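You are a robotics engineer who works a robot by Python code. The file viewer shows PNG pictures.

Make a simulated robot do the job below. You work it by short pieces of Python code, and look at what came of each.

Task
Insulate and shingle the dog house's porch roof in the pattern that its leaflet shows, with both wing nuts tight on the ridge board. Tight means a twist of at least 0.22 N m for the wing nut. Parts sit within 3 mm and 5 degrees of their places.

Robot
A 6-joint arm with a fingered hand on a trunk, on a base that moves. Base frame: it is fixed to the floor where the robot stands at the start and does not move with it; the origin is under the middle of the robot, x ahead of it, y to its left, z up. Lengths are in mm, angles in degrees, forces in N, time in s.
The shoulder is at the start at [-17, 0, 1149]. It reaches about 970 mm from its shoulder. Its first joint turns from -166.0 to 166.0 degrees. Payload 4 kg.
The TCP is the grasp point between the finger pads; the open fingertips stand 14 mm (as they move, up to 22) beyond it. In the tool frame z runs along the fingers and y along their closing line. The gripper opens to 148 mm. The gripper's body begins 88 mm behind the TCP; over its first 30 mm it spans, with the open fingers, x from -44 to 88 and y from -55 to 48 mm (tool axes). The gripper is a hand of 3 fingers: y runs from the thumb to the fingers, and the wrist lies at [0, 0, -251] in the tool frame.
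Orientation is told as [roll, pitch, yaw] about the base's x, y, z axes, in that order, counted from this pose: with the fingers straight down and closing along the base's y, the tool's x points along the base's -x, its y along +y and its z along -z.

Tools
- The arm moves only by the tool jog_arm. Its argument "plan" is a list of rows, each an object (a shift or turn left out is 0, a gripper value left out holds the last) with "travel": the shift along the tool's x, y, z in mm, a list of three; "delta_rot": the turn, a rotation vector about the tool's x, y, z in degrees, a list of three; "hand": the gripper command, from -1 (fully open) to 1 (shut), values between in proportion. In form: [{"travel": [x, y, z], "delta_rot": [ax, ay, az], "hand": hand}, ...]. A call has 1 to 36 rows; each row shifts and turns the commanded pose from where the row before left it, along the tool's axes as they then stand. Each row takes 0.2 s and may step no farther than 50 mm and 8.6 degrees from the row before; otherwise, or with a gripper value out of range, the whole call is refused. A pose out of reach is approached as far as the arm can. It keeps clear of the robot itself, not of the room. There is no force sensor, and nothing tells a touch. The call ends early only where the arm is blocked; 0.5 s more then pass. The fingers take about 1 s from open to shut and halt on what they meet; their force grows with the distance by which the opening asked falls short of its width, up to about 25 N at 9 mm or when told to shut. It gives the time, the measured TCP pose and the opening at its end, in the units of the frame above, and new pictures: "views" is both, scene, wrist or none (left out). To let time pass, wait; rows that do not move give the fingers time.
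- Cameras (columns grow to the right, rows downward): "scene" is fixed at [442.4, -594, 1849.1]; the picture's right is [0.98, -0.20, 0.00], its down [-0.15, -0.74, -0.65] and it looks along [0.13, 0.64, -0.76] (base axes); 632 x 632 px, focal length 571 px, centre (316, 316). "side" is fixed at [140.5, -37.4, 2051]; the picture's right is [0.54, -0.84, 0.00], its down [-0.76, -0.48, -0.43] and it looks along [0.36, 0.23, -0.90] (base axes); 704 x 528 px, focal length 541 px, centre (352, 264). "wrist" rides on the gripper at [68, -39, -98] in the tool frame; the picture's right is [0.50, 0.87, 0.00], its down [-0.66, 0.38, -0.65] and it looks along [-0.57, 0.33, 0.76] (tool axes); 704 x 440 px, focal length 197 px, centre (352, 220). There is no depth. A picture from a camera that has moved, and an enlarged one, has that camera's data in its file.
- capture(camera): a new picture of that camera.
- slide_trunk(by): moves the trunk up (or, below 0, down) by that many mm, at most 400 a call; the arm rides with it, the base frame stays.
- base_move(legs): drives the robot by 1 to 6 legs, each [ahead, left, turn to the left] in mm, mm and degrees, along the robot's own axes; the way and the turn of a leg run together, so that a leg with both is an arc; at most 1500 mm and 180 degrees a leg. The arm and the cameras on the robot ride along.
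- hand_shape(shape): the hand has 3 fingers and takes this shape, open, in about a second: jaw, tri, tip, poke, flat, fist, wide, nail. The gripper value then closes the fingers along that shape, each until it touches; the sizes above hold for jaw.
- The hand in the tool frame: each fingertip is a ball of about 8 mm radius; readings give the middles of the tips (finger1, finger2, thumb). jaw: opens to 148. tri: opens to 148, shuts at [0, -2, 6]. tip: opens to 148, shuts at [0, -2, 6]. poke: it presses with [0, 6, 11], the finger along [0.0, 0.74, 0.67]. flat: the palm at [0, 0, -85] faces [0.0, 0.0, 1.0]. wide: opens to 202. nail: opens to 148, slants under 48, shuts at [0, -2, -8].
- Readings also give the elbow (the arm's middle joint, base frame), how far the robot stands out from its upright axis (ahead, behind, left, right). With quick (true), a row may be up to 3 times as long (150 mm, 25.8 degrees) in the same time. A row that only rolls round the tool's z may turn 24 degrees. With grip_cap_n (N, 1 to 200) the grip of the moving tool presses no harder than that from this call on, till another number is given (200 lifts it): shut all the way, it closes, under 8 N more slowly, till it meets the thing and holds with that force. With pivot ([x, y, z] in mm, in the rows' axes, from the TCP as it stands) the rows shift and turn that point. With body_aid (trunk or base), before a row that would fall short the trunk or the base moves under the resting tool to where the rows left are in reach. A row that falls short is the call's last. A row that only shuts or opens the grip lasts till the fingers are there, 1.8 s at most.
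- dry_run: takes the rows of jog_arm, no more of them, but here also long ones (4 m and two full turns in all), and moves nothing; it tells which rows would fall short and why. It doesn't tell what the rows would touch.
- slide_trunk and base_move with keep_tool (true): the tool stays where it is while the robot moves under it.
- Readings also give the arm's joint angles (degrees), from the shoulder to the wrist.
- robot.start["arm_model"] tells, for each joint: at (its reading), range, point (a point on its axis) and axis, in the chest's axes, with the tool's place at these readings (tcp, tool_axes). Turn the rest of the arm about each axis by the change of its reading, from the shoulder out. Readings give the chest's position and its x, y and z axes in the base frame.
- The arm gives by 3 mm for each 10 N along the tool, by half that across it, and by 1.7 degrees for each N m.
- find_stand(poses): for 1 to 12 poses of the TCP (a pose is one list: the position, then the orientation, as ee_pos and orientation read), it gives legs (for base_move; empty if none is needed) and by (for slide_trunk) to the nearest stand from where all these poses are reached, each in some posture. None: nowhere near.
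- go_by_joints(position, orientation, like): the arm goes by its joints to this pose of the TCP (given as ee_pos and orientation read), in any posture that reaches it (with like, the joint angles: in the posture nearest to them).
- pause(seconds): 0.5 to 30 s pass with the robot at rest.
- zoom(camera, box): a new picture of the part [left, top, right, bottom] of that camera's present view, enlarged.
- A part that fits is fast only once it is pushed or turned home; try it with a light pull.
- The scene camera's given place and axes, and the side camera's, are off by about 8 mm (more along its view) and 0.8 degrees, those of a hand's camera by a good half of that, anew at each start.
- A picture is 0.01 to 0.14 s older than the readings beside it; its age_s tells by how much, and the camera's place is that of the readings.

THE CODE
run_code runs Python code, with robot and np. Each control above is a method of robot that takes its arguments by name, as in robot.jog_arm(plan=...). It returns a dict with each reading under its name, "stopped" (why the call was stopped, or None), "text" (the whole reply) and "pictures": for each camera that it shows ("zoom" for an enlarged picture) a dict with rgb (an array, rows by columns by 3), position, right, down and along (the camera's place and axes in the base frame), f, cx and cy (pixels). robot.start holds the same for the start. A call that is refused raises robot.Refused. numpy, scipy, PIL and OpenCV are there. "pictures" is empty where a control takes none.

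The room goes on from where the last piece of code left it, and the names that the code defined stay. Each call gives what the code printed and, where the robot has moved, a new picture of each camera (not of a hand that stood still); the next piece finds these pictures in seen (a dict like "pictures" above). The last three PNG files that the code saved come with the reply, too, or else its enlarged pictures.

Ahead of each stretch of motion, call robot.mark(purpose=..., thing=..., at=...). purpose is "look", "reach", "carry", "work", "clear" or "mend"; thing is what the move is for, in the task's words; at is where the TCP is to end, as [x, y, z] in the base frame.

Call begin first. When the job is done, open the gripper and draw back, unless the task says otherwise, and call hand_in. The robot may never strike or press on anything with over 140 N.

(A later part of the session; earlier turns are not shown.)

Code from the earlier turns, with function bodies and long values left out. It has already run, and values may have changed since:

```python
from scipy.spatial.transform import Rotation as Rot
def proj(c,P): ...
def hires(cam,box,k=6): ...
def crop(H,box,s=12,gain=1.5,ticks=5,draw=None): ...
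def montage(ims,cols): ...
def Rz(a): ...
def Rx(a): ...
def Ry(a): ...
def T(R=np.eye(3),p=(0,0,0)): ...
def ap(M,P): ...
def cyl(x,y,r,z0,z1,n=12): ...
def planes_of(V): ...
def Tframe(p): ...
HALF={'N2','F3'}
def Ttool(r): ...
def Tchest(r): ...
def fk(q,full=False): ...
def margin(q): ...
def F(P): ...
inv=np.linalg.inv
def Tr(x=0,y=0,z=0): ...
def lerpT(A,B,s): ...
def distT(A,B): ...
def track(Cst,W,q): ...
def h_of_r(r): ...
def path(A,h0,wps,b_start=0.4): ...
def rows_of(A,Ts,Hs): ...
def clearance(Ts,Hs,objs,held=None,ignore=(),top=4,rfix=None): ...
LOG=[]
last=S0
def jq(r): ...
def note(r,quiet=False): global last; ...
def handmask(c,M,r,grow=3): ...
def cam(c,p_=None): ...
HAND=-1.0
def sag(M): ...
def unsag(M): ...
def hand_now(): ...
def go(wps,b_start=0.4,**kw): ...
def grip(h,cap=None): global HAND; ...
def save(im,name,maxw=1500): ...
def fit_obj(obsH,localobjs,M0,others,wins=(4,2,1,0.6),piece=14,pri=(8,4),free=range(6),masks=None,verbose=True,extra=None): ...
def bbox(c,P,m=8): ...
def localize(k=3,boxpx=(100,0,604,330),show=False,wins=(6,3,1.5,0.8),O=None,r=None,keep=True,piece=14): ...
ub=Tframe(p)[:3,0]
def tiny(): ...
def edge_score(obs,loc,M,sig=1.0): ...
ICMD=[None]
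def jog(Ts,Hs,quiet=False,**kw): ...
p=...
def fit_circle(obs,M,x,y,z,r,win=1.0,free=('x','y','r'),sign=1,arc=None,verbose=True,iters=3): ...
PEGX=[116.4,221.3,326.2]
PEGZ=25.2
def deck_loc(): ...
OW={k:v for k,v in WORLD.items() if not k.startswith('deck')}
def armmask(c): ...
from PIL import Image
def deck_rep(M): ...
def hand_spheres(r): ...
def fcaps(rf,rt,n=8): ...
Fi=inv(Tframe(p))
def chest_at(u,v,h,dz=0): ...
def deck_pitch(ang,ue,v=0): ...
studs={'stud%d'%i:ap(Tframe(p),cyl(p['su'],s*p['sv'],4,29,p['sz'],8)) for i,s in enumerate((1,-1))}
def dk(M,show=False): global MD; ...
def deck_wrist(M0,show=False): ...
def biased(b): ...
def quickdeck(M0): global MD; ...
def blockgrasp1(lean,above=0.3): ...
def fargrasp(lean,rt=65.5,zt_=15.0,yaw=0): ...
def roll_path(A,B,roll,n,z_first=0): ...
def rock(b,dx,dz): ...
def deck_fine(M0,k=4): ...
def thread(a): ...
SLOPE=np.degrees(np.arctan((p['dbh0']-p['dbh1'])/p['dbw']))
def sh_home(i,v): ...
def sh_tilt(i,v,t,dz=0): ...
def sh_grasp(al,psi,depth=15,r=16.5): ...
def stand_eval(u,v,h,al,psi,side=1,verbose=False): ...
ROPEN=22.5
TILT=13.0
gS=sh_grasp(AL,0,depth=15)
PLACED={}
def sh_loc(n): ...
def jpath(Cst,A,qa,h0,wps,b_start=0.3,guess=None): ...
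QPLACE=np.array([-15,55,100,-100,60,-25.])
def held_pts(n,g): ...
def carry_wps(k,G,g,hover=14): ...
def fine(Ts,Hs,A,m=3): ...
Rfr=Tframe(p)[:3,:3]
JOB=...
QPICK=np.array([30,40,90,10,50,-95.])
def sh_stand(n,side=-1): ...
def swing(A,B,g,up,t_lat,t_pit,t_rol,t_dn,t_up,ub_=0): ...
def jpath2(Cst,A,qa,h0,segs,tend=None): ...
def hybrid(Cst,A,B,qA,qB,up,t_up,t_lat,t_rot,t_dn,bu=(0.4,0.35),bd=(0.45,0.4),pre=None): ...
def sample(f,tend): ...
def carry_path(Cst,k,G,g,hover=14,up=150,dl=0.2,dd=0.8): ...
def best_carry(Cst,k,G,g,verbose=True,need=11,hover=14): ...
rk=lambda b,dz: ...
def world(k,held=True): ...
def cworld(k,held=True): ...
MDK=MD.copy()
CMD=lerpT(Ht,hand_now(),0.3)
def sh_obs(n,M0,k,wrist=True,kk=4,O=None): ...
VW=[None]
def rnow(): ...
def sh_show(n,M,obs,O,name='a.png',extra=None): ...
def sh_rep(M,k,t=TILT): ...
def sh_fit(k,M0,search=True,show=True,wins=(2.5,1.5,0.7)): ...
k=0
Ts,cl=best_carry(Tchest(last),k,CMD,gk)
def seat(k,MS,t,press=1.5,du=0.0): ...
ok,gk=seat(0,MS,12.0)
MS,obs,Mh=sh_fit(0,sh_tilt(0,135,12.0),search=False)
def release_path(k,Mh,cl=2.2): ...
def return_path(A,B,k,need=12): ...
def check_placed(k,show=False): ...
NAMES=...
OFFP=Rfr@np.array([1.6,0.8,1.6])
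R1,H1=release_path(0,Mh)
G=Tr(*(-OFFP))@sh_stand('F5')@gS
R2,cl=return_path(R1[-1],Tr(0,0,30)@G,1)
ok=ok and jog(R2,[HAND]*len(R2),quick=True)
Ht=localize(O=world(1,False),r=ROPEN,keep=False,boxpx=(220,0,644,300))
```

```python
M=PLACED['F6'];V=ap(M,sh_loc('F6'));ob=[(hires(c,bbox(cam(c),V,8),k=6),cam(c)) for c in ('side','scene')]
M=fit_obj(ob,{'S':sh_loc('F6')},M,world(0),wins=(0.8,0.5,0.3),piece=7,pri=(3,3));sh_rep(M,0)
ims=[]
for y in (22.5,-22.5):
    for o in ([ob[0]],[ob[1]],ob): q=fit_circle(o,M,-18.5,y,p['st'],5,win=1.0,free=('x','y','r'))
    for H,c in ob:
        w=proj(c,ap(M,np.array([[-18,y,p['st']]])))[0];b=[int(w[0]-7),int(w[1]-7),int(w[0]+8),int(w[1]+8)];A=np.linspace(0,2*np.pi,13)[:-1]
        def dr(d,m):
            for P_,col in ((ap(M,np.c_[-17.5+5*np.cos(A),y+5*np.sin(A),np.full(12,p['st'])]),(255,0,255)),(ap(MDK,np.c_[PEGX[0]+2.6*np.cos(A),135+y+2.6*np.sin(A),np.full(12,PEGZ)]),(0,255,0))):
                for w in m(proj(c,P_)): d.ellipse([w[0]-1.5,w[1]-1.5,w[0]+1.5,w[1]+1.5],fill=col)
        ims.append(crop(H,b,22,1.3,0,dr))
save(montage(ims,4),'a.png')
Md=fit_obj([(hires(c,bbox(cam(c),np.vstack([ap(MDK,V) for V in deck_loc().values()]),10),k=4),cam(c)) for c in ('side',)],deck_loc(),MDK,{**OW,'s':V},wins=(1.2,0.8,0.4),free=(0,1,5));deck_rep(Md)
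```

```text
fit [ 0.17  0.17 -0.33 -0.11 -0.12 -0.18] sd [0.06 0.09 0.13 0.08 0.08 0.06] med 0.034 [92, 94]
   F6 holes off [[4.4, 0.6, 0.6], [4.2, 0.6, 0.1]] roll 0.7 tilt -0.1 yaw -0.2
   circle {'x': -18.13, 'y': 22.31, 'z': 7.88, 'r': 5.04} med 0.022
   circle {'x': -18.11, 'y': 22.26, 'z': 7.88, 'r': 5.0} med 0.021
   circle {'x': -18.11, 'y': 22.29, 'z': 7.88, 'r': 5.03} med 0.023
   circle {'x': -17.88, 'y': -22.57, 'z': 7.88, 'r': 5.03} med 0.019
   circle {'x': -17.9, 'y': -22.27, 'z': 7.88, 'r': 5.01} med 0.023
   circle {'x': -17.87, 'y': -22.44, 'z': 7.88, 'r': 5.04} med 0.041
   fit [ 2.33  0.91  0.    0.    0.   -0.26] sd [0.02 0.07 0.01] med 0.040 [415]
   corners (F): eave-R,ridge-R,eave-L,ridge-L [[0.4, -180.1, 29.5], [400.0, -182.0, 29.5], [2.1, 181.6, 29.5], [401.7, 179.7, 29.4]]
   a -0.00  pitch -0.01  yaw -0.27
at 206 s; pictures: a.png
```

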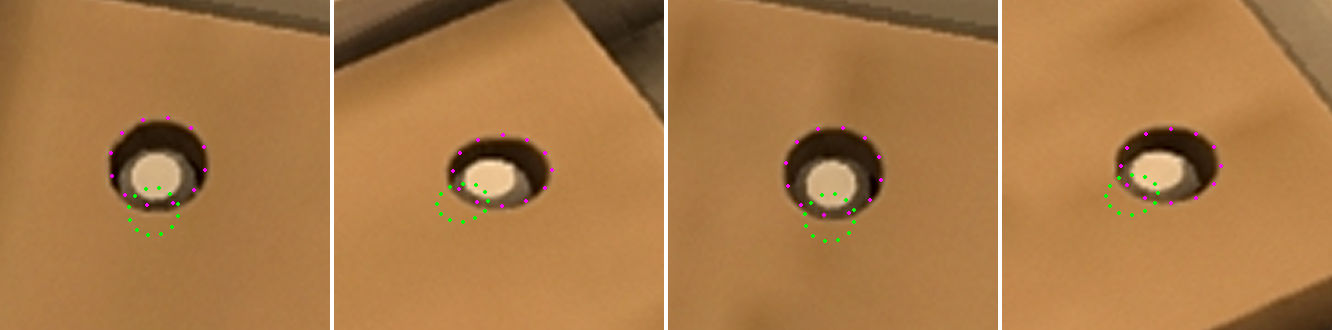

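```python
FRN=('railL','railR','beamE','beamR')
FRLOC={a:ap(Fi,OW[a]) for a in FRN};MFR=Tframe(p).copy()
def refit_roof(k,held=False,verbose=True,cams=('side','scene'),extra_occ=None):
    """frame and deck in the plane; shingles on the roof ride with the deck"""
    global MFR,MDK
    P=np.vstack([ap(MFR,V) for V in FRLOC.values()]);obs=[(hires(c,bbox(cam(c),P,10),k=4),cam(c)) for c in cams];masks=[armmask(c) for H,c in obs]
    O={**world(k,held),**(extra_occ or {})}
    Mf=fit_obj(obs,FRLOC,MFR,{a:b for a,b in O.items() if a not in FRN},wins=(1.2,0.7,0.4),free=(0,1,5),masks=masks,verbose=False)
    for a in FRN: OW[a]=ap(Mf,FRLOC[a])
    O={**world(k,held),**(extra_occ or {})}
    Md=fit_obj(obs,deck_loc(),MDK,{a:b for a,b in O.items() if not a.startswith('deck')},wins=(1.5,0.8,0.4),free=(0,1,5),masks=masks,verbose=False)
    D=Md@inv(MDK)
    MFR,MDK=Mf,Md
    for i,s in enumerate((1,-1)): studs['stud%d'%i]=ap(MFR,cyl(p['su'],s*p['sv'],4,29,p['sz'],8))
    if verbose:
        a=Fi@MFR;b=inv(MFR)@MDK;print('   frame moved',a[:2,3].round(1),'yaw %.2f'%np.degrees(np.arctan2(a[1,0],a[0,0])),'| deck in frame',b[:2,3].round(1),'yaw %.2f'%np.degrees(np.arctan2(b[1,0],b[0,0])))
    tiny()
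refit_roof(1);refit_roof(1)
HX=18.0
def sh_home(i,v): return MDK@Tr(PEGX[i],v,(p['dbh0']+p['dbh1'])/2-0.05)@T(Ry(SLOPE))@Tr(HX-0.5,0,0)
sh_rep(M,0)
```

```text
frame moved [0.1 0.1] yaw -0.03 | deck in frame [1.2 0.7] yaw -0.25
   frame moved [0.1 0.1] yaw -0.03 | deck in frame [1.2 0.7] yaw -0.24
   F6 holes off [[1.3, 0.3, 0.4], [1.3, 0.3, -0.1]] roll 0.6 tilt -0.1 yaw 0.0
at 206 s; pictures: a.png
```

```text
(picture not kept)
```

```python
def sh_home(i,v): return MDK@Tr(PEGX[i],v,(p['dbh0']+p['dbh1'])/2-0.05)@T(Ry(SLOPE))@Tr(HX,0,0)
def sh_rep(M,k,verbose=True):
    n,i,v=JOB[k];D=inv(sh_home(i,v))@M;e=Rot.from_matrix(D[:3,:3]).as_euler('xyz',degrees=True)
    hs=np.array([ap(D,np.array([-HX,y,0]))-[-HX,y,0] for y in ((0,) if n in HALF else (22.5,-22.5))]);REP[0]=(hs,e)
    if verbose:print('   %s holes off'%n,hs.round(1).tolist(),'roll %.1f tilt %.1f yaw %.1f'%tuple(e))
    return D
REP=[None];PLREL={'F6':inv(MDK)@M}
def world(k,held=True):
    gone={j[0] for j in JOB[:k+held]};O={a:b for a,b in OW.items() if a not in gone and not a.startswith(('foam','raf','_floor'))}
    O.update({a:ap(MDK,V) for a,V in deck_loc().items()})
    for n,i,v in JOB[:k]: O['on'+n]=ap(MDK@PLREL[n] if n in PLREL else sh_home(i,v),sh_loc(n))
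    return O
import io,contextlib
def hush(f,*a,**kw):
    with contextlib.redirect_stdout(io.StringIO()): return f(*a,**kw)
SHOTS=[]
def snap(n,M,obs,O,cams=(0,)):
    sh_show(n,M,[obs[c] for c in cams],O,name='tmp.png');SHOTS.append(Image.open('tmp.png').convert('RGB').copy());import os;os.remove('tmp.png')
DROOP=[3.2]
def pick(k):
    global CMD
    n,i,v=JOB[k];Ht=hush(localize,O=world(k,False),r=ROPEN,keep=False,boxpx=(220,0,644,300));d=F(Ht[:3,3])-F(CMD[:3,3]);assert np.linalg.norm(d)<8,d
    CMD=T(lerpT(CMD,Ht,0.6)[:3,:3],Ht[:3,3]);G=sh_stand(n)@gS
    robot.mark(purpose='reach',thing=NAMES[n],at=[round(float(x)) for x in G[:3,3]])
    Ts,Hs=path(CMD,HAND,[dict(T=G,v=70,b=0.25)],b_start=0.25);assert jog(Ts,Hs,quiet=True,grip_cap_n=200)
    hush(grip,1,200);print(n,'anchor',d.round(1),'grip',last['width'],last['fingertips']);assert 3<last['width']<14
def carry(k,hover=13):
    n,i,v=JOB[k];pv=np.array([-135,0,4.]);g=inv(Tr(*pv)@T(Ry(DROOP[0]))@Tr(*(-pv)))@gS
    Cst=Tchest(last);g_=gS
    global TILT
    Hh=Tr(0,0,2)@sh_tilt(i,v,14,hover)@g;Sx=Hh@inv(gS);D=inv(sh_home(i,v))@Sx
    Ts,cl=best_carry2(Cst,k,CMD,gS,Hh);assert cl>6
    robot.mark(purpose='carry',thing=NAMES[n],at=[round(float(x)) for x in (sh_tilt(i,v,14)@g)[:3,3]])
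    assert jog(Ts,[1]*len(Ts),quiet=True,quick=True);assert 3<last['width']<14,last['width']
    return Tr(0,0,-2)@CMD@inv(g)
def best_carry2(Cst,k,G,g,Hh,need=11):
    n=JOB[k][0];O=cworld(k);hp=held_pts(n,g);res=[]
    for up,dl,dd in sorted(((a,b,c) for a in (80,105,130,155,180) for b in (0,0.2,0.4) for c in (0.9,0.65)),key=lambda x:x[0]+200*x[1]-30*x[2]):
        tu=0.2+up/220;tp=0.72;t0=tp+dl;t1=t0+max(0.9,np.linalg.norm((Hh-G)[:2,3])/450,1.2-dl)
        Ts=sample(hybrid(Cst,G,Hh,QPICK,QPLACE,up,(0.2,tu),(t0,t1),(tp,min(t1,tp+1.3)),(t1+0.35-dd,t1+0.35)),t1+0.55);Ts[-1]=Hh
        W,_=fine(Ts[3:-2],[1]*99,Ts[2],3);c=clearance(W,[1]*len(W),O,held=hp,rfix=(10,20),top=2)
        if c[0][1][0]<5 and res:continue
        Q=track(Cst,[G]+Ts,QPICK)
        if Q is None or min(margin(q) for q in Q)<5:continue
        res.append((c[0][1][0],up,dl,dd,Ts,Q,c))
        if c[0][1][0]>=need:break
    cl,up,dl,dd,Ts,Q,c=max(res,key=lambda r:min(r[0],need));print('   carry',len(Ts),up,dl,c[0][0][1],cl);return Ts,cl
def look_held(k,M0,search=True):
    M,obs,Mh=hush(sh_fit,k,M0,search=search,show=False);sh_rep(M,k);snap(JOB[k][0],M,obs,world(k),(0,1));return M,obs,Mh
def seat_tilt(k,MS,Mh,cl=3.5):
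    n,i,v=JOB[k];g=inv(MS)@Mh;pl=[planes_of(V) for a,V in cworld(k).items() if a.startswith(('deck','on','rail','beam'))];S=np.vstack(fcaps(*rnow(),4)+[hand_spheres(rnow())[18:]])
    for t in np.arange(11,18.1,0.5):
        P=ap(sh_tilt(i,v,t)@g,S[:,:3])
        if min(((P@N.T-D).max(1)-S[:,3]).min() for N,D in pl)>=cl:break
    return float(t)
def seat(k,MS,t,press=1.8,du=-0.7):
    n,i,v=JOB[k];g=inv(MS)@CMD;Tg=Tr(*(du*ub))@sh_tilt(i,v,t)@g
    h=(ap(inv(sh_home(i,v))@MS,np.array([-HX,0,0]))[2])-HX*np.sin(np.radians(t))
    Ts,Hs=path(CMD,1,[dict(T=Tr(0,0,max(5.5,0.5*h))@Tg,v=50,w=15,b=0.2),dict(T=Tr(0,0,-press)@Tg,v=30,b=0.2)],b_start=0.2);assert jog(Ts,Hs,quiet=True)
def seated(k):
    hs,e=REP[0];return np.abs(hs[:,:2]).max()<2.0 and hs[:,2].max()<HX*np.sin(np.radians(e[1]))+1.6 and abs(e[2])<1.5
def leave(k,Mh,nxt=True):
    n=JOB[k][0];R1,H1=release_path(k,Mh,cl=4.5)
    robot.mark(purpose='clear',thing=NAMES[n],at=[round(float(x)) for x in R1[-1][:3,3]])
    if not nxt: assert jog(R1,H1,quiet=True);return
    n2=JOB[k+1][0];G=sh_stand(n2)@gS;R2,cl=return_path(R1[-1],Tr(0,0,32)@G,k+1);assert cl>6
    assert jog(R1+R2[:2],H1+[h_of_r(ROPEN) if n in HALF else H1[-1]]*2,quiet=True,quick=True)
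    robot.mark(purpose='reach',thing=NAMES[n2],at=[round(float(x)) for x in G[:3,3]])
    assert jog(R2[2:],[HAND]*len(R2[2:]),quiet=True,quick=True)
def after(k):
    n=JOB[k][0];refit_roof(k+1,cams=('side',));M0=sh_home(*JOB[k][1:]);O=world(k);obs,masks,_=sh_obs(n,M0,k,wrist=False)
    M=fit_obj(obs,{'S':sh_loc(n)},M0,O,wins=(2,1.2,0.6),piece=9,masks=masks,pri=(3,3),verbose=False);D=sh_rep(M,k);PLREL[n]=inv(MDK)@M
    print('   centre off',(ap(D,np.array([-75,0,4.]))-[-75,0,4]).round(1),'t',last['time_s']);snap(n,M,obs,O,(0,))
def shots():
    ims=[im.resize((int(im.width*300/im.height),300)) for im in SHOTS];SHOTS.clear();rows=[[]];w=0
    for im in ims:
        if w+im.width>1900:rows.append([]);w=0
        rows[-1].append(im);w+=im.width+4
    C=Image.new('RGB',(max(sum(i.width+4 for i in r) for r in rows),304*len(rows)),'white')
    for a,r in enumerate(rows):
        x=0
        for im in r:C.paste(im,(x,304*a));x+=im.width+4
    save(C,'a.png')
def lay(k):
    global MS,Mh
    pick(k);M0=carry(k);MS,obs,Mh=look_held(k,M0);t=seat_tilt(k,MS,Mh);print('   seat tilt',t)
    seat(k,MS,t);MS,obs,Mh=look_held(k,sh_tilt(*JOB[k][1:],t),search=False);return seated(k)
try: print('seated',lay(1))
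finally: shots()
```

```text
F5 anchor [-2.1 -2.  -0.9] grip 6.5 [[7.6, 4.5, 7.2], [-9.0, 5.9, 6.7], [-0.4, -16.6, 7.5]]
   carry 14 155 0.2 F4 12.2
!! time_s: 211.1
ee_pos: [388.7, 126.8, 937.4]
orientation: [-69.5, 0.2, 112.2]
width: 6.6
shape: jaw
fingertips: [[4.5, 3.4, 4.5], [-5.4, 3.3, 5.1], [0.2, -14.3, 4.9]]
joint angles: [-35.2, 58.1, 0.0, 91.4, -93.0, 67.8, -29.4]
elbow: [212.4, -148.9, 1313.1]
joints allow a turn about the tool's z of: [200.0, -140.0]
trunk travel left (down, up): [-316.0, 1.0]
robot x, y, heading: [260.0, -487.6, 63.5]
stands out: [628.0, 260.0, 382.0, 260.0]
chest position: [245.3, -520.3, 1169.9]
chest axes: [[0.4424, 0.8942, -0.0687], [-0.8963, 0.4434, 0.0], [0.0305, 0.0616, 0.9976]]
Traceback (most recent call last):
  File "code152", line 90, in <module>
    finally: shots()
             ~~~~~^^
  File "code152", line 84, in shots
    save(C,'a.png')
    ~~~~^^^^^^^^^^^
  File "code32", line 4, in save
    im.save(name)
    ~~~~~~~^^^^^^
ValueError: cannot write empty image
at 211 s; pictures: scene, wrist, side
```

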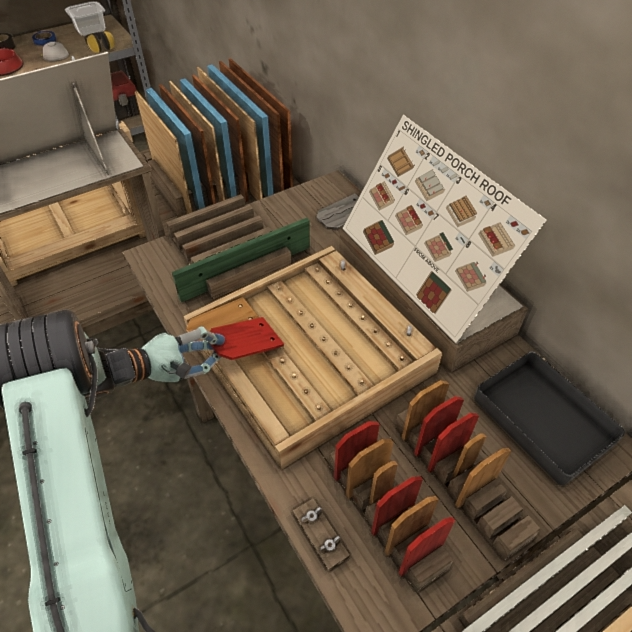

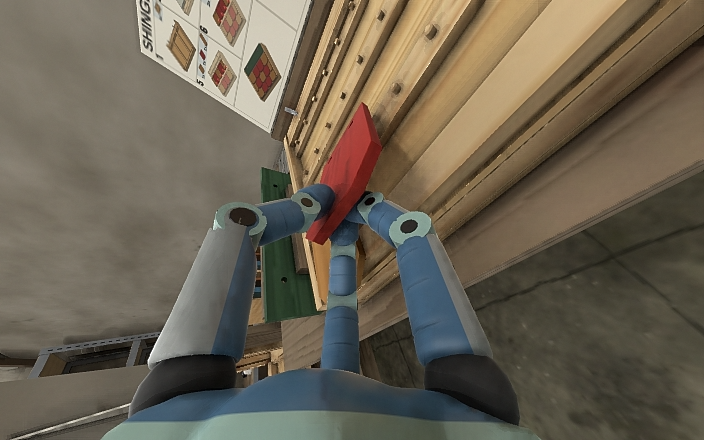

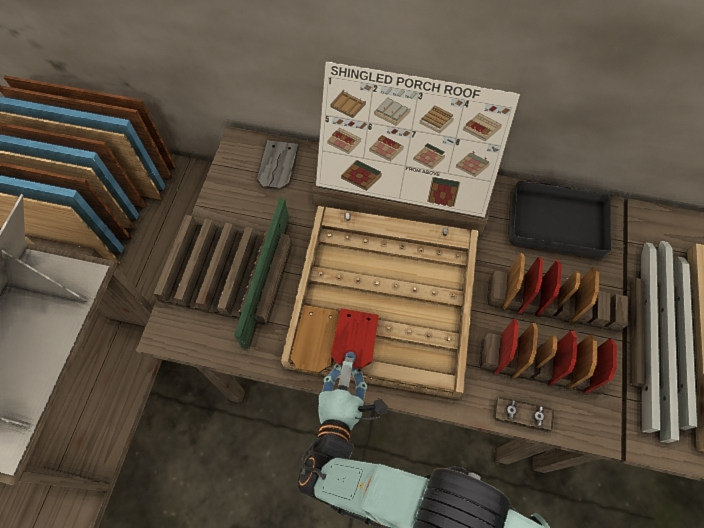

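```python
print('CMD',F(CMD[:3,3]),'read',F(last['ee_pos']),'ICMD',F(ICMD[0][:3,3]))
def _jog(Ts,Hs,quiet=False,**kw):
    global CMD,HAND
    for a in range(0,len(Ts),36):
        rows=rows_of(unsag(CMD),[unsag(M) for M in Ts[a:a+36]],Hs[a:a+36])
        r=robot.jog_arm(plan=rows,**kw);note(r,quiet or a+36<len(Ts))
        CMD=Ts[a:a+36][-1];HAND=Hs[a:a+36][-1]
        M=Ttool(r);D=inv(unsag(CMD))@M
        if r['stopped'] or np.linalg.norm(D[:3,3])>14:
            print('!!',r['text']);return False
    if not quiet: print('   err(tool)',D[:3,3],np.degrees(Rot.from_matrix(D[:3,:3]).as_rotvec()))
    return True
_shots=shots
def shots():
    if SHOTS:_shots()
k=1;pv=np.array([-135,0,4.]);g=inv(Tr(*pv)@T(Ry(DROOP[0]))@Tr(*(-pv)))@gS
MS,obs,Mh=look_held(k,hand_now()@inv(g));print('true hand',F(Mh[:3,3]));shots()
for L in LOG[-7:]: print(L['time_s'],F(L['ee_pos']).round(1),L['orientation'],L['chest position'],L['robot x, y, heading'])
```

```text
CMD [  2.31  45.76 106.35] read [  9.63  48.69 109.01] ICMD [  6.29  48.94 107.01]
   F5 holes off [[1.4, 3.6, 18.1], [2.1, 3.6, 16.3]] roll 2.5 tilt 16.9 yaw 1.6
true hand [  7.93  48.12 107.17]
199.6 [ -2.5 134.5 101.6] [-67.5, -0.2, 112.4] [245.3, -520.4, 1170.0] [260.0, -487.6, 63.5]
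201.4 [ -1.6 136.6  85.8] [-72.0, 0.5, 112.4] [245.0, -520.5, 1169.9] [260.0, -487.6, 63.5]
202.8 [-29.6 135.5  66.8] [-65.1, 0.5, 112.4] [245.2, -520.5, 1169.9] [260.0, -487.6, 63.5]
205.6 [ 263.7 -486.3  169.5] [5.0, 0.2, 20.2] [245.3, -520.4, 1169.9] [260.0, -487.6, 63.5]
206.7 [ 269.6 -482.2  142. ] [5.0, 0.2, 20.2] [245.3, -520.4, 1169.9] [260.0, -487.6, 63.5]
207.8 [ 269.5 -482.3  142.4] [5.0, 0.2, 20.2] [245.3, -520.4, 1169.9] [260.0, -487.6, 63.5]
211.1 [  9.6  48.7 109. ] [-69.5, 0.2, 112.2] [245.3, -520.3, 1169.9] [260.0, -487.6, 63.5]
at 211 s; pictures: a.png
```

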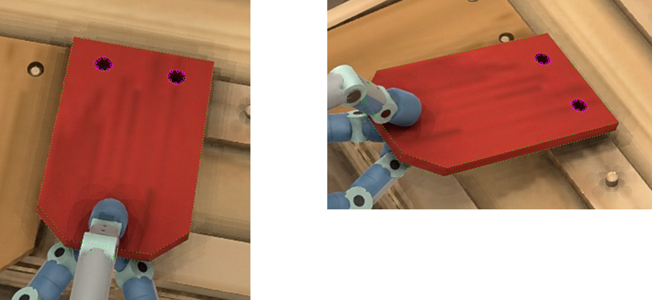

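```python
t=seat_tilt(k,MS,Mh);print(t);seat(k,MS,t);MS,obs,Mh=look_held(k,sh_tilt(*JOB[k][1:],t),search=False)
if seated(k):
    leave(k,Mh);after(k)
shots()
```

```text
11.0
   F5 holes off [[-1.1, 0.4, 3.2], [-1.2, 0.4, 3.2]] roll 0.0 tilt 9.1 yaw -0.1
   return 10 (200, 0.1) [('onF5', 18.2, 0), ('deckE', 25.3, 0)] margin 34 j5 42 21.0
   frame moved [0. 0.] yaw -0.02 | deck in frame [1.2 0.7] yaw -0.25
   F5 holes off [[-1.1, -0.1, 3.2], [-1.0, -0.1, 2.7]] roll 0.6 tilt 0.4 yaw 0.2
   centre off [-1.  -0.4  3.3] t 216.4
at 216 s; pictures: scene, wrist, side, a.png
```

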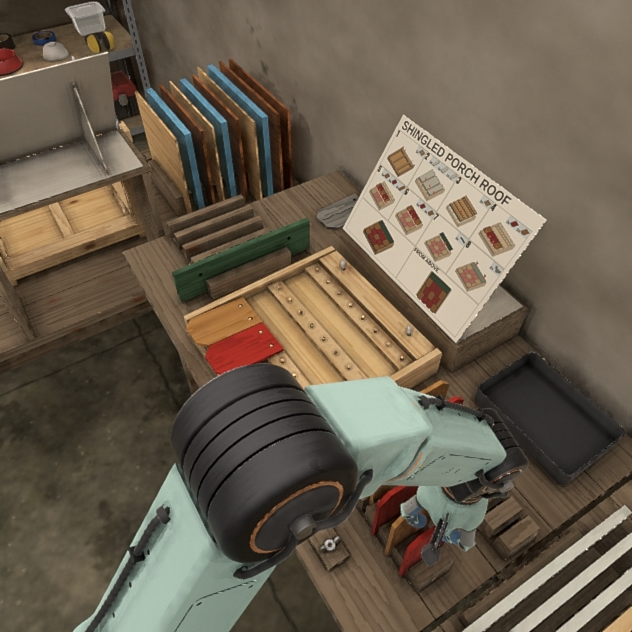

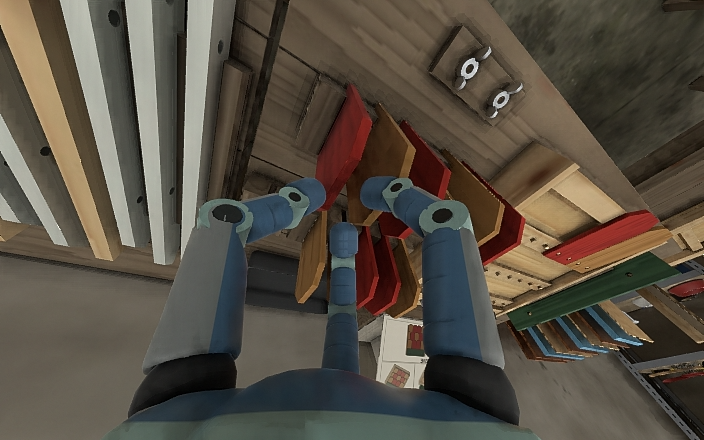

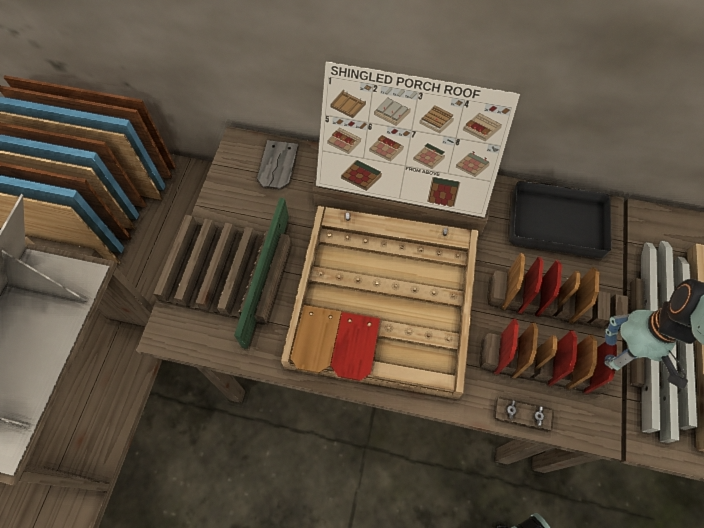

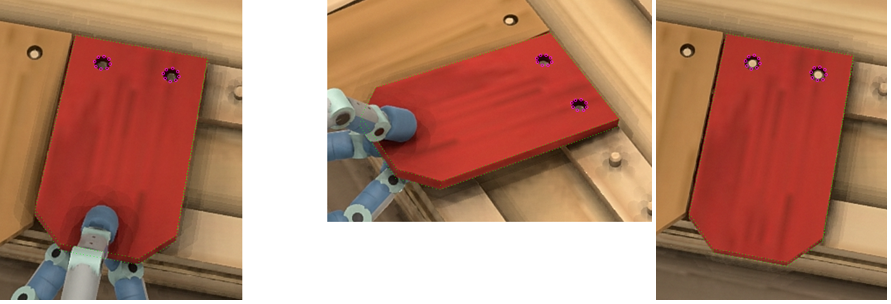

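```python
def armmask(c,g=0):
    Cc=Tchest(last);_,ps,_=fk(jq(last),True);P=ap(Cc,ps);pts_=[(P[1]*(1-t)+P[2]*t,58+g) for t in np.linspace(0,1,10)]+[(P[2],72+g)]+[(P[2]*(1-t)+P[4]*t,50+g) for t in np.linspace(0,1,10)]+[(P[4],60+g),((P[4]+P[5])/2,42),(P[5],42)]
    Q=np.array([a for a,b in pts_]);R_=np.array([b for a,b in pts_]);uv=proj(c,Q);rr=R_*c['f']/((Q-c['C'])@c['R'][2])
    hm=handmask(c,CMD,rnow(),4)
    return lambda q: hm(q) or bool((np.linalg.norm(q[:,None,:]-uv[None],axis=2)<rr).any())
n='F5';M0=sh_home(0,45);obs,masks,_=sh_obs(n,M0,1,wrist=False,kk=6)
M=fit_obj(obs,{'S':sh_loc(n)},M0,world(1),wins=(2,1.2,0.6,0.4),piece=7,masks=masks,pri=(3,3));sh_rep(M,1);sh_show(n,M,obs,world(1));PLREL[n]=inv(MDK)@M
```

```text
fit [-1.04 -0.15  2.68  0.36  0.64  0.11] sd [0.13 0.11 0.29 0.32 0.14 0.07] med 0.062 [103, 44]
   F5 holes off [[-1.1, -0.2, 3.0], [-1.0, -0.2, 2.7]] roll 0.4 tilt 0.6 yaw 0.1
at 216 s; pictures: a.png
```

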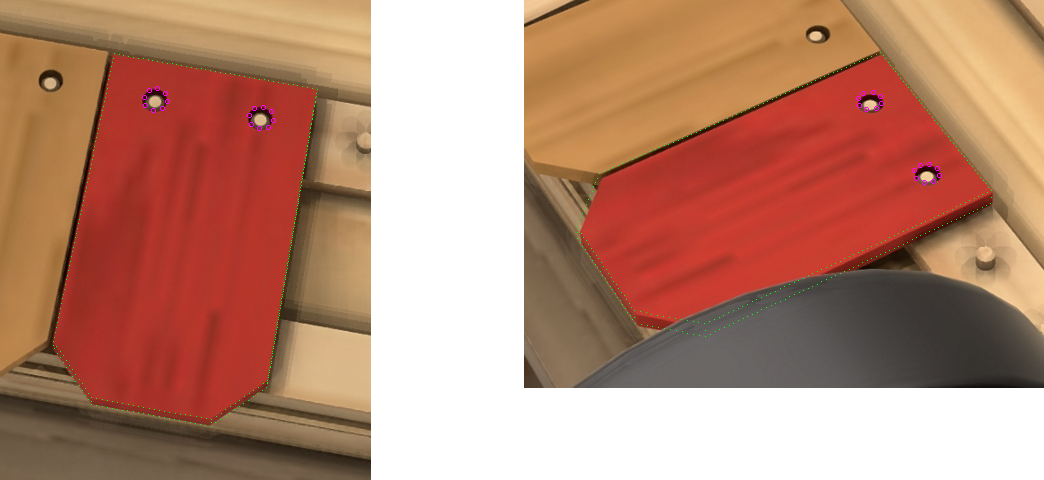

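```python
def after(k,refit=True,kk=6):
    n=JOB[k][0]
    if refit:refit_roof(k+1,cams=('side',))
    M0=sh_home(*JOB[k][1:]);O=world(k);obs,masks,_=sh_obs(n,M0,k,wrist=False,kk=kk)
    M=fit_obj(obs[:1],{'S':sh_loc(n)},M0,O,wins=(1.2,0.7,0.4),piece=7,masks=masks[:1],pri=(3,3),free=(0,1,5),verbose=False);D=sh_rep(M,k,False);PLREL[n]=inv(MDK)@M;hs=[]
    for y in ((0,) if n in HALF else (22.5,-22.5)):
        ob=[o for o,m in zip(obs,masks) if not m(proj(o[1],ap(M,np.array([[-HX,y,8.]]))))]
        q=fit_circle(ob,M,-HX,y,p['st'],5,win=0.8,free='xyz' if len(ob)==2 else 'xy',verbose=False);hs.append((ap(D,np.array([q['x'],q['y'],q['z']]))-[-HX,y,p['st']]).round(1).tolist()+[len(ob)])
    print('   %s laid: centre off'%n,(ap(D,np.array([-75,0,4.]))-[-75,0,4])[:2].round(1),'yaw %.1f'%REP[0][1][2],'holes',hs,'t',last['time_s']);snap(n,M,obs,O,(0,1))
after(1,False)
def run(ks):
    try:
        for k in ks:
            if not lay(k): print('NOT SEATED',k);break
            leave(k,Mh,k<12);after(k)
    finally: shots()
run([2])
```

```text
F5 laid: centre off [ 0.3 -0.3] yaw 0.1 holes [[0.2, 0.3, 0.3, 2], [0.2, 0.3, 0.4, 2]] t 216.4
N5 anchor [3.9 1.3 1.6] grip 5.0 [[8.8, 5.9, 6.8], [-7.6, 6.1, 7.0], [-0.1, -15.9, 7.3]]
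   carry 13 180 0.2 N4 17.4
   N5 holes off [[-5.3, 5.2, 13.3], [-4.8, 5.2, 12.9]] roll 0.4 tilt 17.1 yaw 0.8
   seat tilt 11.0
   N5 holes off [[3.2, 0.4, 6.4], [3.6, 0.4, 5.7]] roll 0.8 tilt 8.5 yaw 0.6
NOT SEATED 2
at 223 s; pictures: scene, wrist, side, a.png
```

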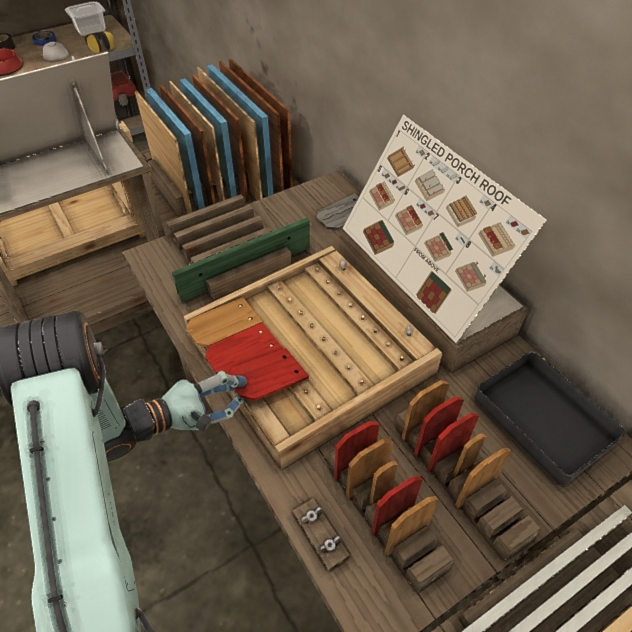

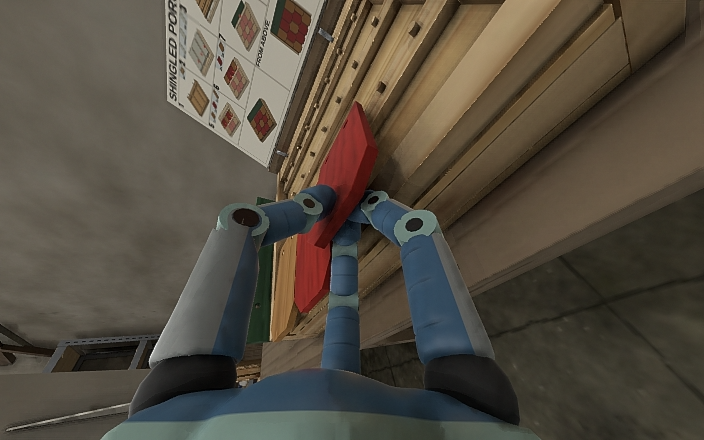

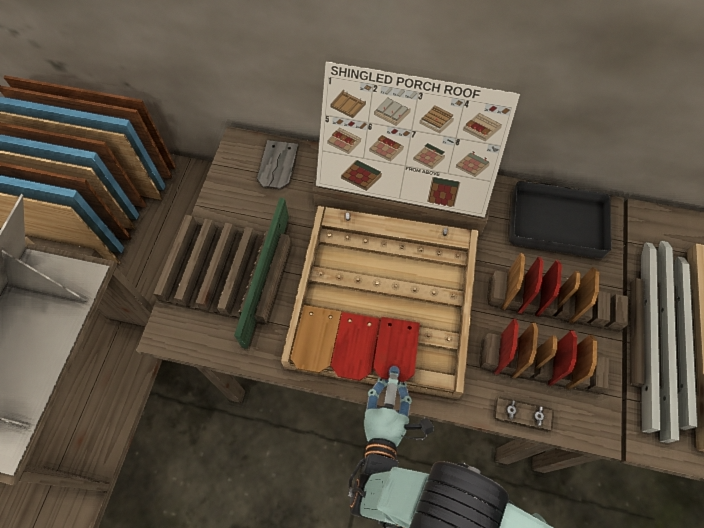

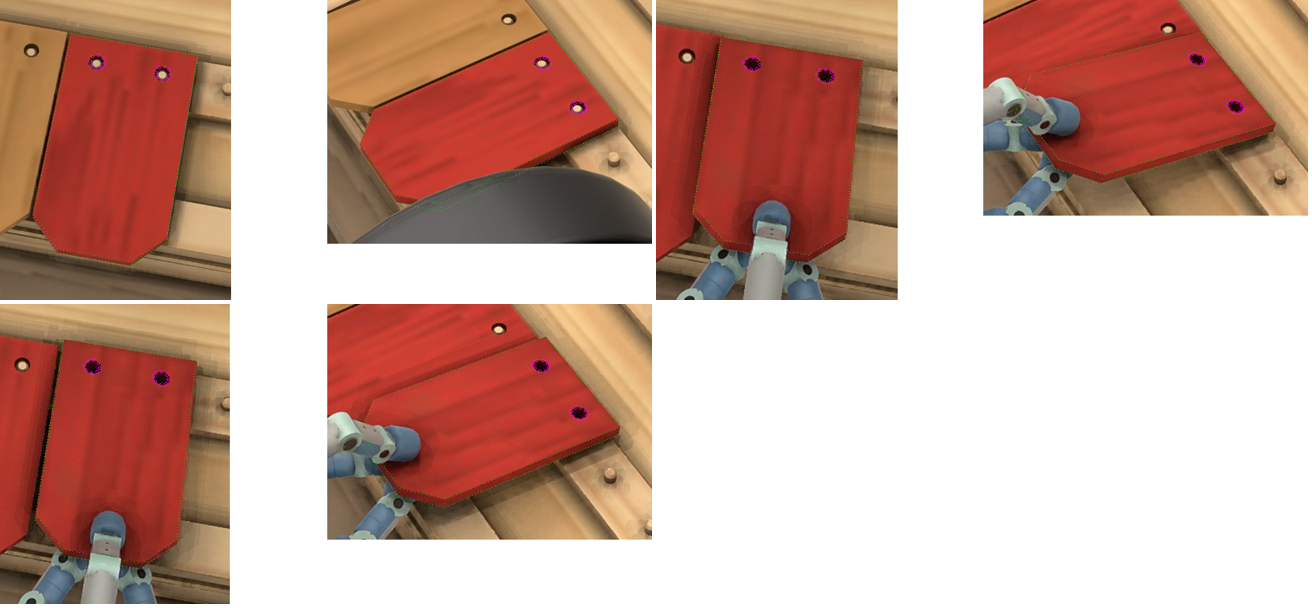

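```python
CH=[]
def chlog(tag,Mh):
    I=ICMD[0];I=T(I[:3,:3],I[:3,3]+sag(I));CH.append((tag,F(Mh[:3,3])-F(I[:3,3]),F(last['ee_pos'])-F(ICMD[0][:3,3]),np.degrees(Rfr.T@Rot.from_matrix(Mh[:3,:3]@I[:3,:3].T).as_rotvec())));print('   [%s] true-chain'%tag,CH[-1][1].round(1),'read-chain',CH[-1][2].round(1),'rot',CH[-1][3].round(2))
chlog('seat2',Mh);print([(L['time_s'],F(L['ee_pos']).round(1).tolist(),L['orientation']) for L in LOG[-2:]])
def fix(k,MS):
    hs,e=REP[0];d=hs.mean(0);c=ap(MS,np.array([-HX,0,0.]))
    Tg=Tr(*(Rfr@np.array([-0.2-d[0],-d[1],-0.6])))@T(np.eye(3),c)@T(Rz(-0.8*e[2]))@T(np.eye(3),-c)@CMD
    robot.mark(purpose='mend',thing=NAMES[JOB[k][0]],at=[round(float(x)) for x in Tg[:3,3]])
    assert jog([lerpT(CMD,Tg,0.5),Tg],[1,1],quiet=True)
k=2;fix(k,MS);MS,obs,Mh=look_held(k,sh_tilt(*JOB[k][1:],10),search=False);chlog('fix2',Mh);print(seated(k));shots()
```

```text
[seat2] true-chain [ 1.1 -1.1  0.3] read-chain [2.6 0.4 0.7] rot [-0.05  0.22  0.12]
[(221.8, [1.7, -41.9, 106.9], [-69.7, 0.2, 112.0]), (223.0, [4.1, -45.6, 82.6], [-75.6, 0.5, 111.5])]
   N5 holes off [[-0.1, 0.3, 3.3], [-0.4, 0.3, 3.0]] roll 0.4 tilt 10.3 yaw -0.3
   [fix2] true-chain [2.  1.  1.9] read-chain [2.8 0.8 2.7] rot [-0.05  0.17  0.06]
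True
at 224 s; pictures: scene, wrist, side, a.png
```

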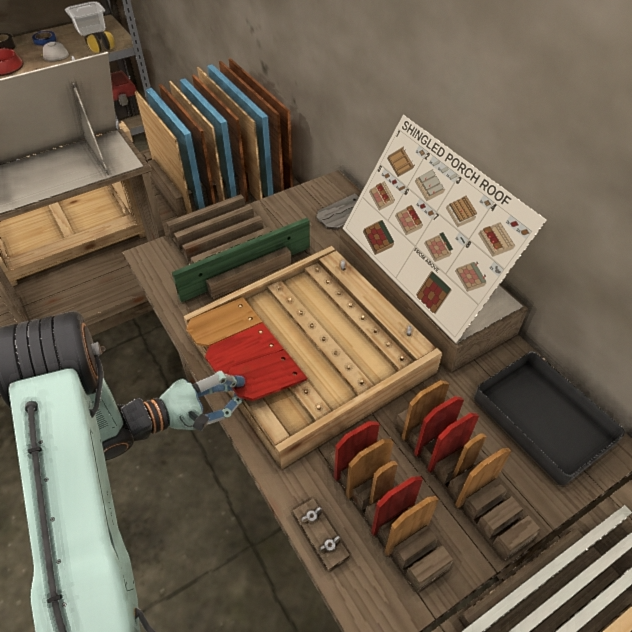

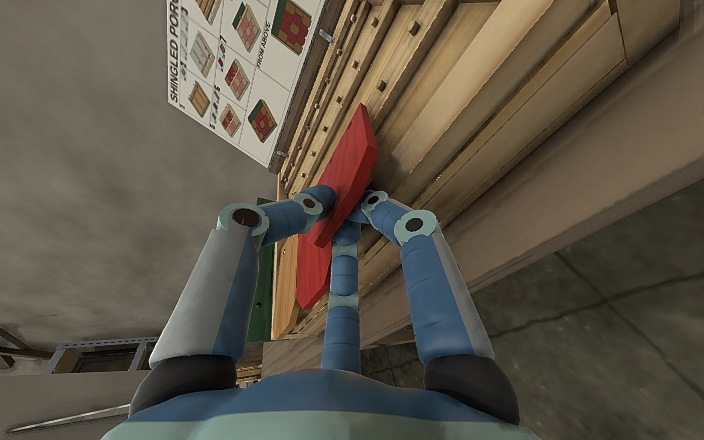

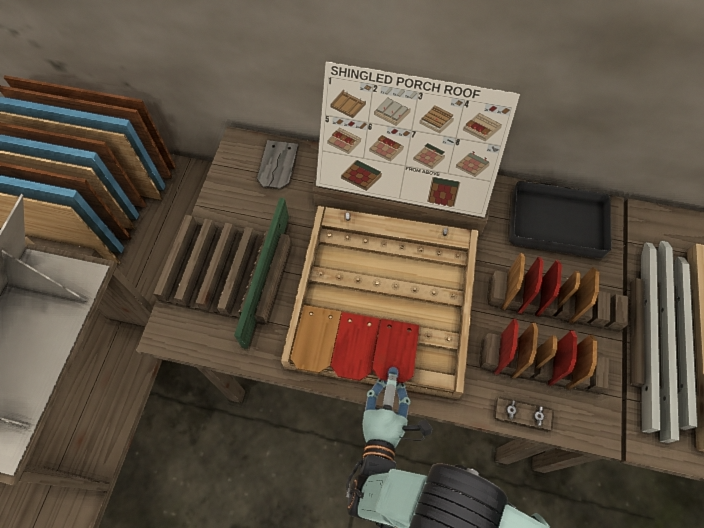

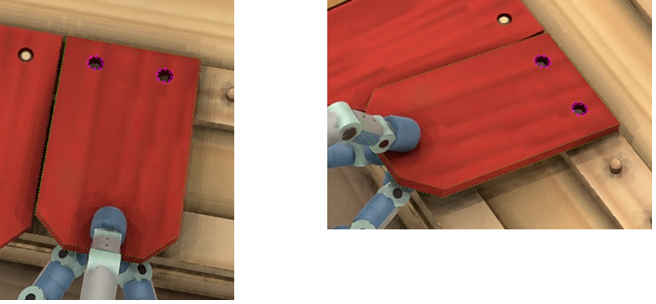

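```python
BIAS={'place':np.array([1.0,-0.3,0.3]),'pick':np.array([0.,0,0])};DROOP[0]=5.8
def chainpose(where):
    I=ICMD[0];return T(I[:3,:3],I[:3,3]+sag(I)+Rfr@BIAS[where])
def pick(k):
    global CMD
    n,i,v=JOB[k];Ht=hush(localize,O=world(k,False),r=ROPEN,keep=False,boxpx=(220,0,644,300));chlog('pre',Ht);assert np.linalg.norm(CH[-1][1])<8
    CMD=lerpT(chainpose('pick'),Ht,0.5);G=sh_stand(n)@gS
    robot.mark(purpose='reach',thing=NAMES[n],at=[round(float(x)) for x in G[:3,3]])
    Ts,Hs=path(CMD,HAND,[dict(T=G,v=70,b=0.25)],b_start=0.25);assert jog(Ts,Hs,quiet=True,grip_cap_n=200)
    hush(grip,1,200);print(n,'grip',last['width'],last['fingertips']);assert 3<last['width']<14
def carry(k,hover=12):
    n,i,v=JOB[k];pv=np.array([-135,0,4.]);g=inv(Tr(*pv)@T(Ry(DROOP[0]))@Tr(*(-pv)))@gS;t=11 if i==0 else 16
    Hh=sh_tilt(i,v,t,hover)@g;E=CMD@inv(chainpose('place'));Hc=Tr(*(CMD[:3,3]-chainpose('place')[:3,3]))@Hh
    Ts,cl=best_carry2(Tchest(last),k,CMD,gS,Hc);assert cl>6
    robot.mark(purpose='carry',thing=NAMES[n],at=[round(float(x)) for x in (sh_tilt(i,v,t)@g)[:3,3]])
    assert jog(Ts,[1]*len(Ts),quiet=True,quick=True);assert 3<last['width']<14,last['width']
    return Hh@inv(g)
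def lay(k):
    global MS,Mh,CMD
    pick(k);M0=carry(k);MS,obs,Mh=look_held(k,M0);chlog('hover',Mh);t=seat_tilt(k,MS,Mh);print('   seat tilt',t)
    dev=Mh[:3,3]-chainpose('place')[:3,3]
    seat(k,Tr(*(-0.6*dev*[1,1,0]))@MS,t,du=-0.9);MS,obs,Mh=look_held(k,sh_tilt(*JOB[k][1:],t-1),search=False);chlog('seat',Mh)
    for _ in range(2):
        if seated(k) or np.abs(REP[0][0][:,:2]).max()>6:break
        fix(k,MS);MS,obs,Mh=look_held(k,sh_tilt(*JOB[k][1:],t-1),search=False)
    return seated(k)
def leave(k,Mh,nxt=True):
    n=JOB[k][0];R1,H1=release_path(k,Mh,cl=4.5)
    robot.mark(purpose='clear',thing=NAMES[n],at=[round(float(x)) for x in R1[-1][:3,3]])
    if not nxt: assert jog(R1,H1,quiet=True);return
    n2=JOB[k+1][0];G=sh_stand(n2)@gS;R2,cl=return_path(R1[-1],Tr(*(CMD[:3,3]-chainpose('pick')[:3,3]+[0,0,32]))@G,k+1);assert cl>6
    assert jog(R1,H1,quiet=True)
    robot.mark(purpose='reach',thing=NAMES[n2],at=[round(float(x)) for x in G[:3,3]])
    assert jog(R2,[HAND]*len(R2),quiet=True,quick=True)
leave(2,Mh);after(2);run([3])
```

```text
return 10 (200, 0.1) [('onN5', 23.8, 0), ('F4', 27.6, 12)] margin 36 j5 59 21.0
Traceback (most recent call last):
  File "code158", line 36, in <module>
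    leave(2,Mh);after(2);run([3])
    ~~~~~^^^^^^
  File "code158", line 35, in leave
    assert jog(R2,[HAND]*len(R2),quiet=True,quick=True)
           ~~~^^^^^^^^^^^^^^^^^^^^^^^^^^^^^^^^^^^^^^^^^
  File "code44", line 7, in jog
    ok=_jog(Ts,Hs,quiet,**kw);ICMD[0]=ICMD[0]@D
  File "code153", line 8, in _jog
    r=robot.jog_arm(plan=rows,**kw);note(r,quiet or a+36<len(Ts))
Refused: row 3 steps farther than a row can; nothing moved
at 225 s; pictures: scene, wrist, side
```

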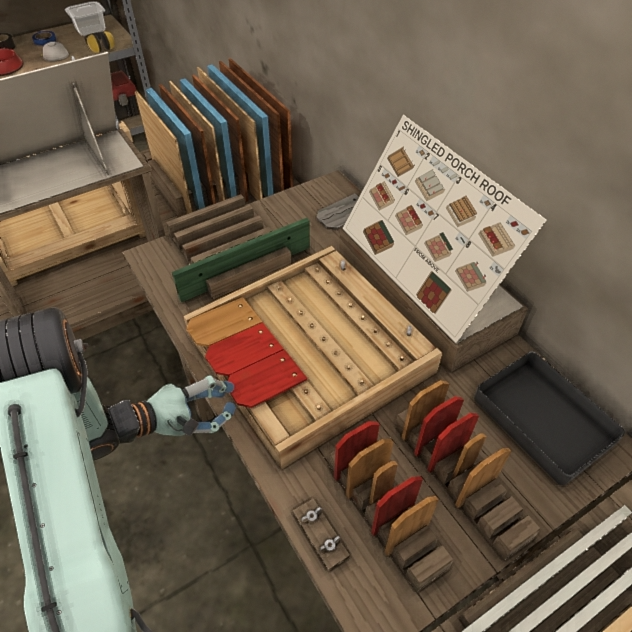

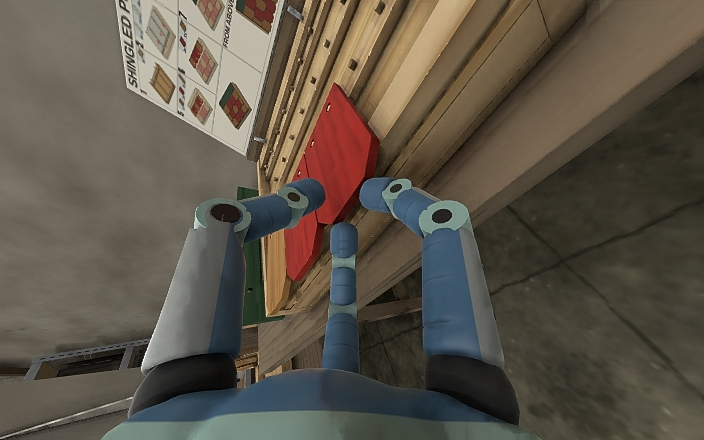

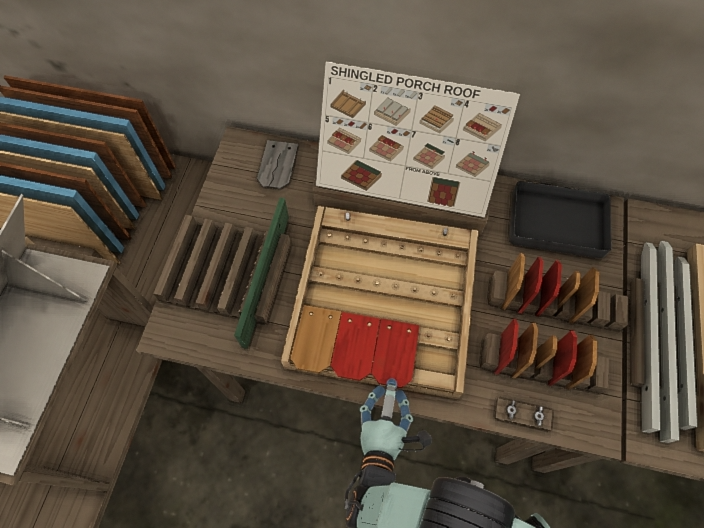

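```python
def sample(f,tend):
    N=int(np.ceil(tend/0.2-1e-6))
    while True:
        Ts=[f(t) for t in np.arange(0,N+1)/N*tend];st=np.array([distT(a,b) for a,b in zip(Ts[:-1],Ts[1:])]).max(0)
        if st[0]<125 and st[1]<22.5:return Ts[1:]
        N+=1
def goto_pick(k):
    n2=JOB[k][0];G=sh_stand(n2)@gS;R2,cl=return_path(CMD,Tr(*(CMD[:3,3]-chainpose('pick')[:3,3]+[0,0,32]))@G,k);assert cl>6
    robot.mark(purpose='reach',thing=NAMES[n2],at=[round(float(x)) for x in G[:3,3]])
    assert jog(R2,[HAND]*len(R2),quiet=True,quick=True)
def leave(k,Mh,nxt=True):
    n=JOB[k][0];R1,H1=release_path(k,Mh,cl=4.5)
    robot.mark(purpose='clear',thing=NAMES[n],at=[round(float(x)) for x in R1[-1][:3,3]])
    assert jog(R1,H1,quiet=True)
def run(ks):
    try:
        for k in ks:
            goto_pick(k)
            if not lay(k): print('NOT SEATED',k);break
            leave(k,Mh);after(k)
            if abs(REP[0][1][2])>1.5 or np.abs(REP[0][0][:,:2]).max()>2: print('CHECK',k);break
    finally: shots()
after(2);run([3])
```

```text
frame moved [0. 0.] yaw -0.02 | deck in frame [1.2 0.7] yaw -0.25
   N5 laid: centre off [0.6 0.7] yaw -0.4 holes [[0.8, -0.2, 0.4, 2], [0.4, -0.1, 0.4, 2]] t 225.1
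   return 12 (200, 0.1) [('onN5', 13.4, 0), ('deckE', 21.3, 0)] margin 36 j5 59 17.0
   [pre] true-chain [-0.2 -2.8  1.8] read-chain [ 2.6 -2.2  2. ] rot [-0.05 -0.17 -0.22]
F4 grip 11.3 [[5.6, 3.9, 7.4], [-12.2, 6.5, 4.9], [0.7, -17.1, 5.6]]
   carry 15 80 0.2 N4 12.6
   F4 holes off [[-4.1, 4.4, 15.2], [-3.3, 4.4, 14.2]] roll 1.3 tilt 12.1 yaw 1.3
   [hover] true-chain [-0.6  1.   0.4] read-chain [0.6 1.7 0.7] rot [-0.09  0.09 -0.01]
   seat tilt 11.0
   F4 holes off [[1.1, 1.5, 10.4], [1.6, 1.5, 8.7]] roll 2.2 tilt 7.4 yaw 1.0
   [seat] true-chain [ 0.7 -0.6  1.1] read-chain [2.7 0.2 0.4] rot [-0.05 -0.02  0.08]
   F4 holes off [[-1.3, -0.8, 4.4], [-1.6, -0.8, 3.7]] roll 0.9 tilt 9.7 yaw -0.1
   frame moved [0.1 0.1] yaw -0.03 | deck in frame [1.1 0.6] yaw -0.23
   F4 laid: centre off [0.6 0.3] yaw -0.8 holes [[0.8, -0.4, 0.4, 2], [0.2, -0.3, 0.3, 2]] t 237.8
at 238 s; pictures: scene, wrist, side, a.png
```

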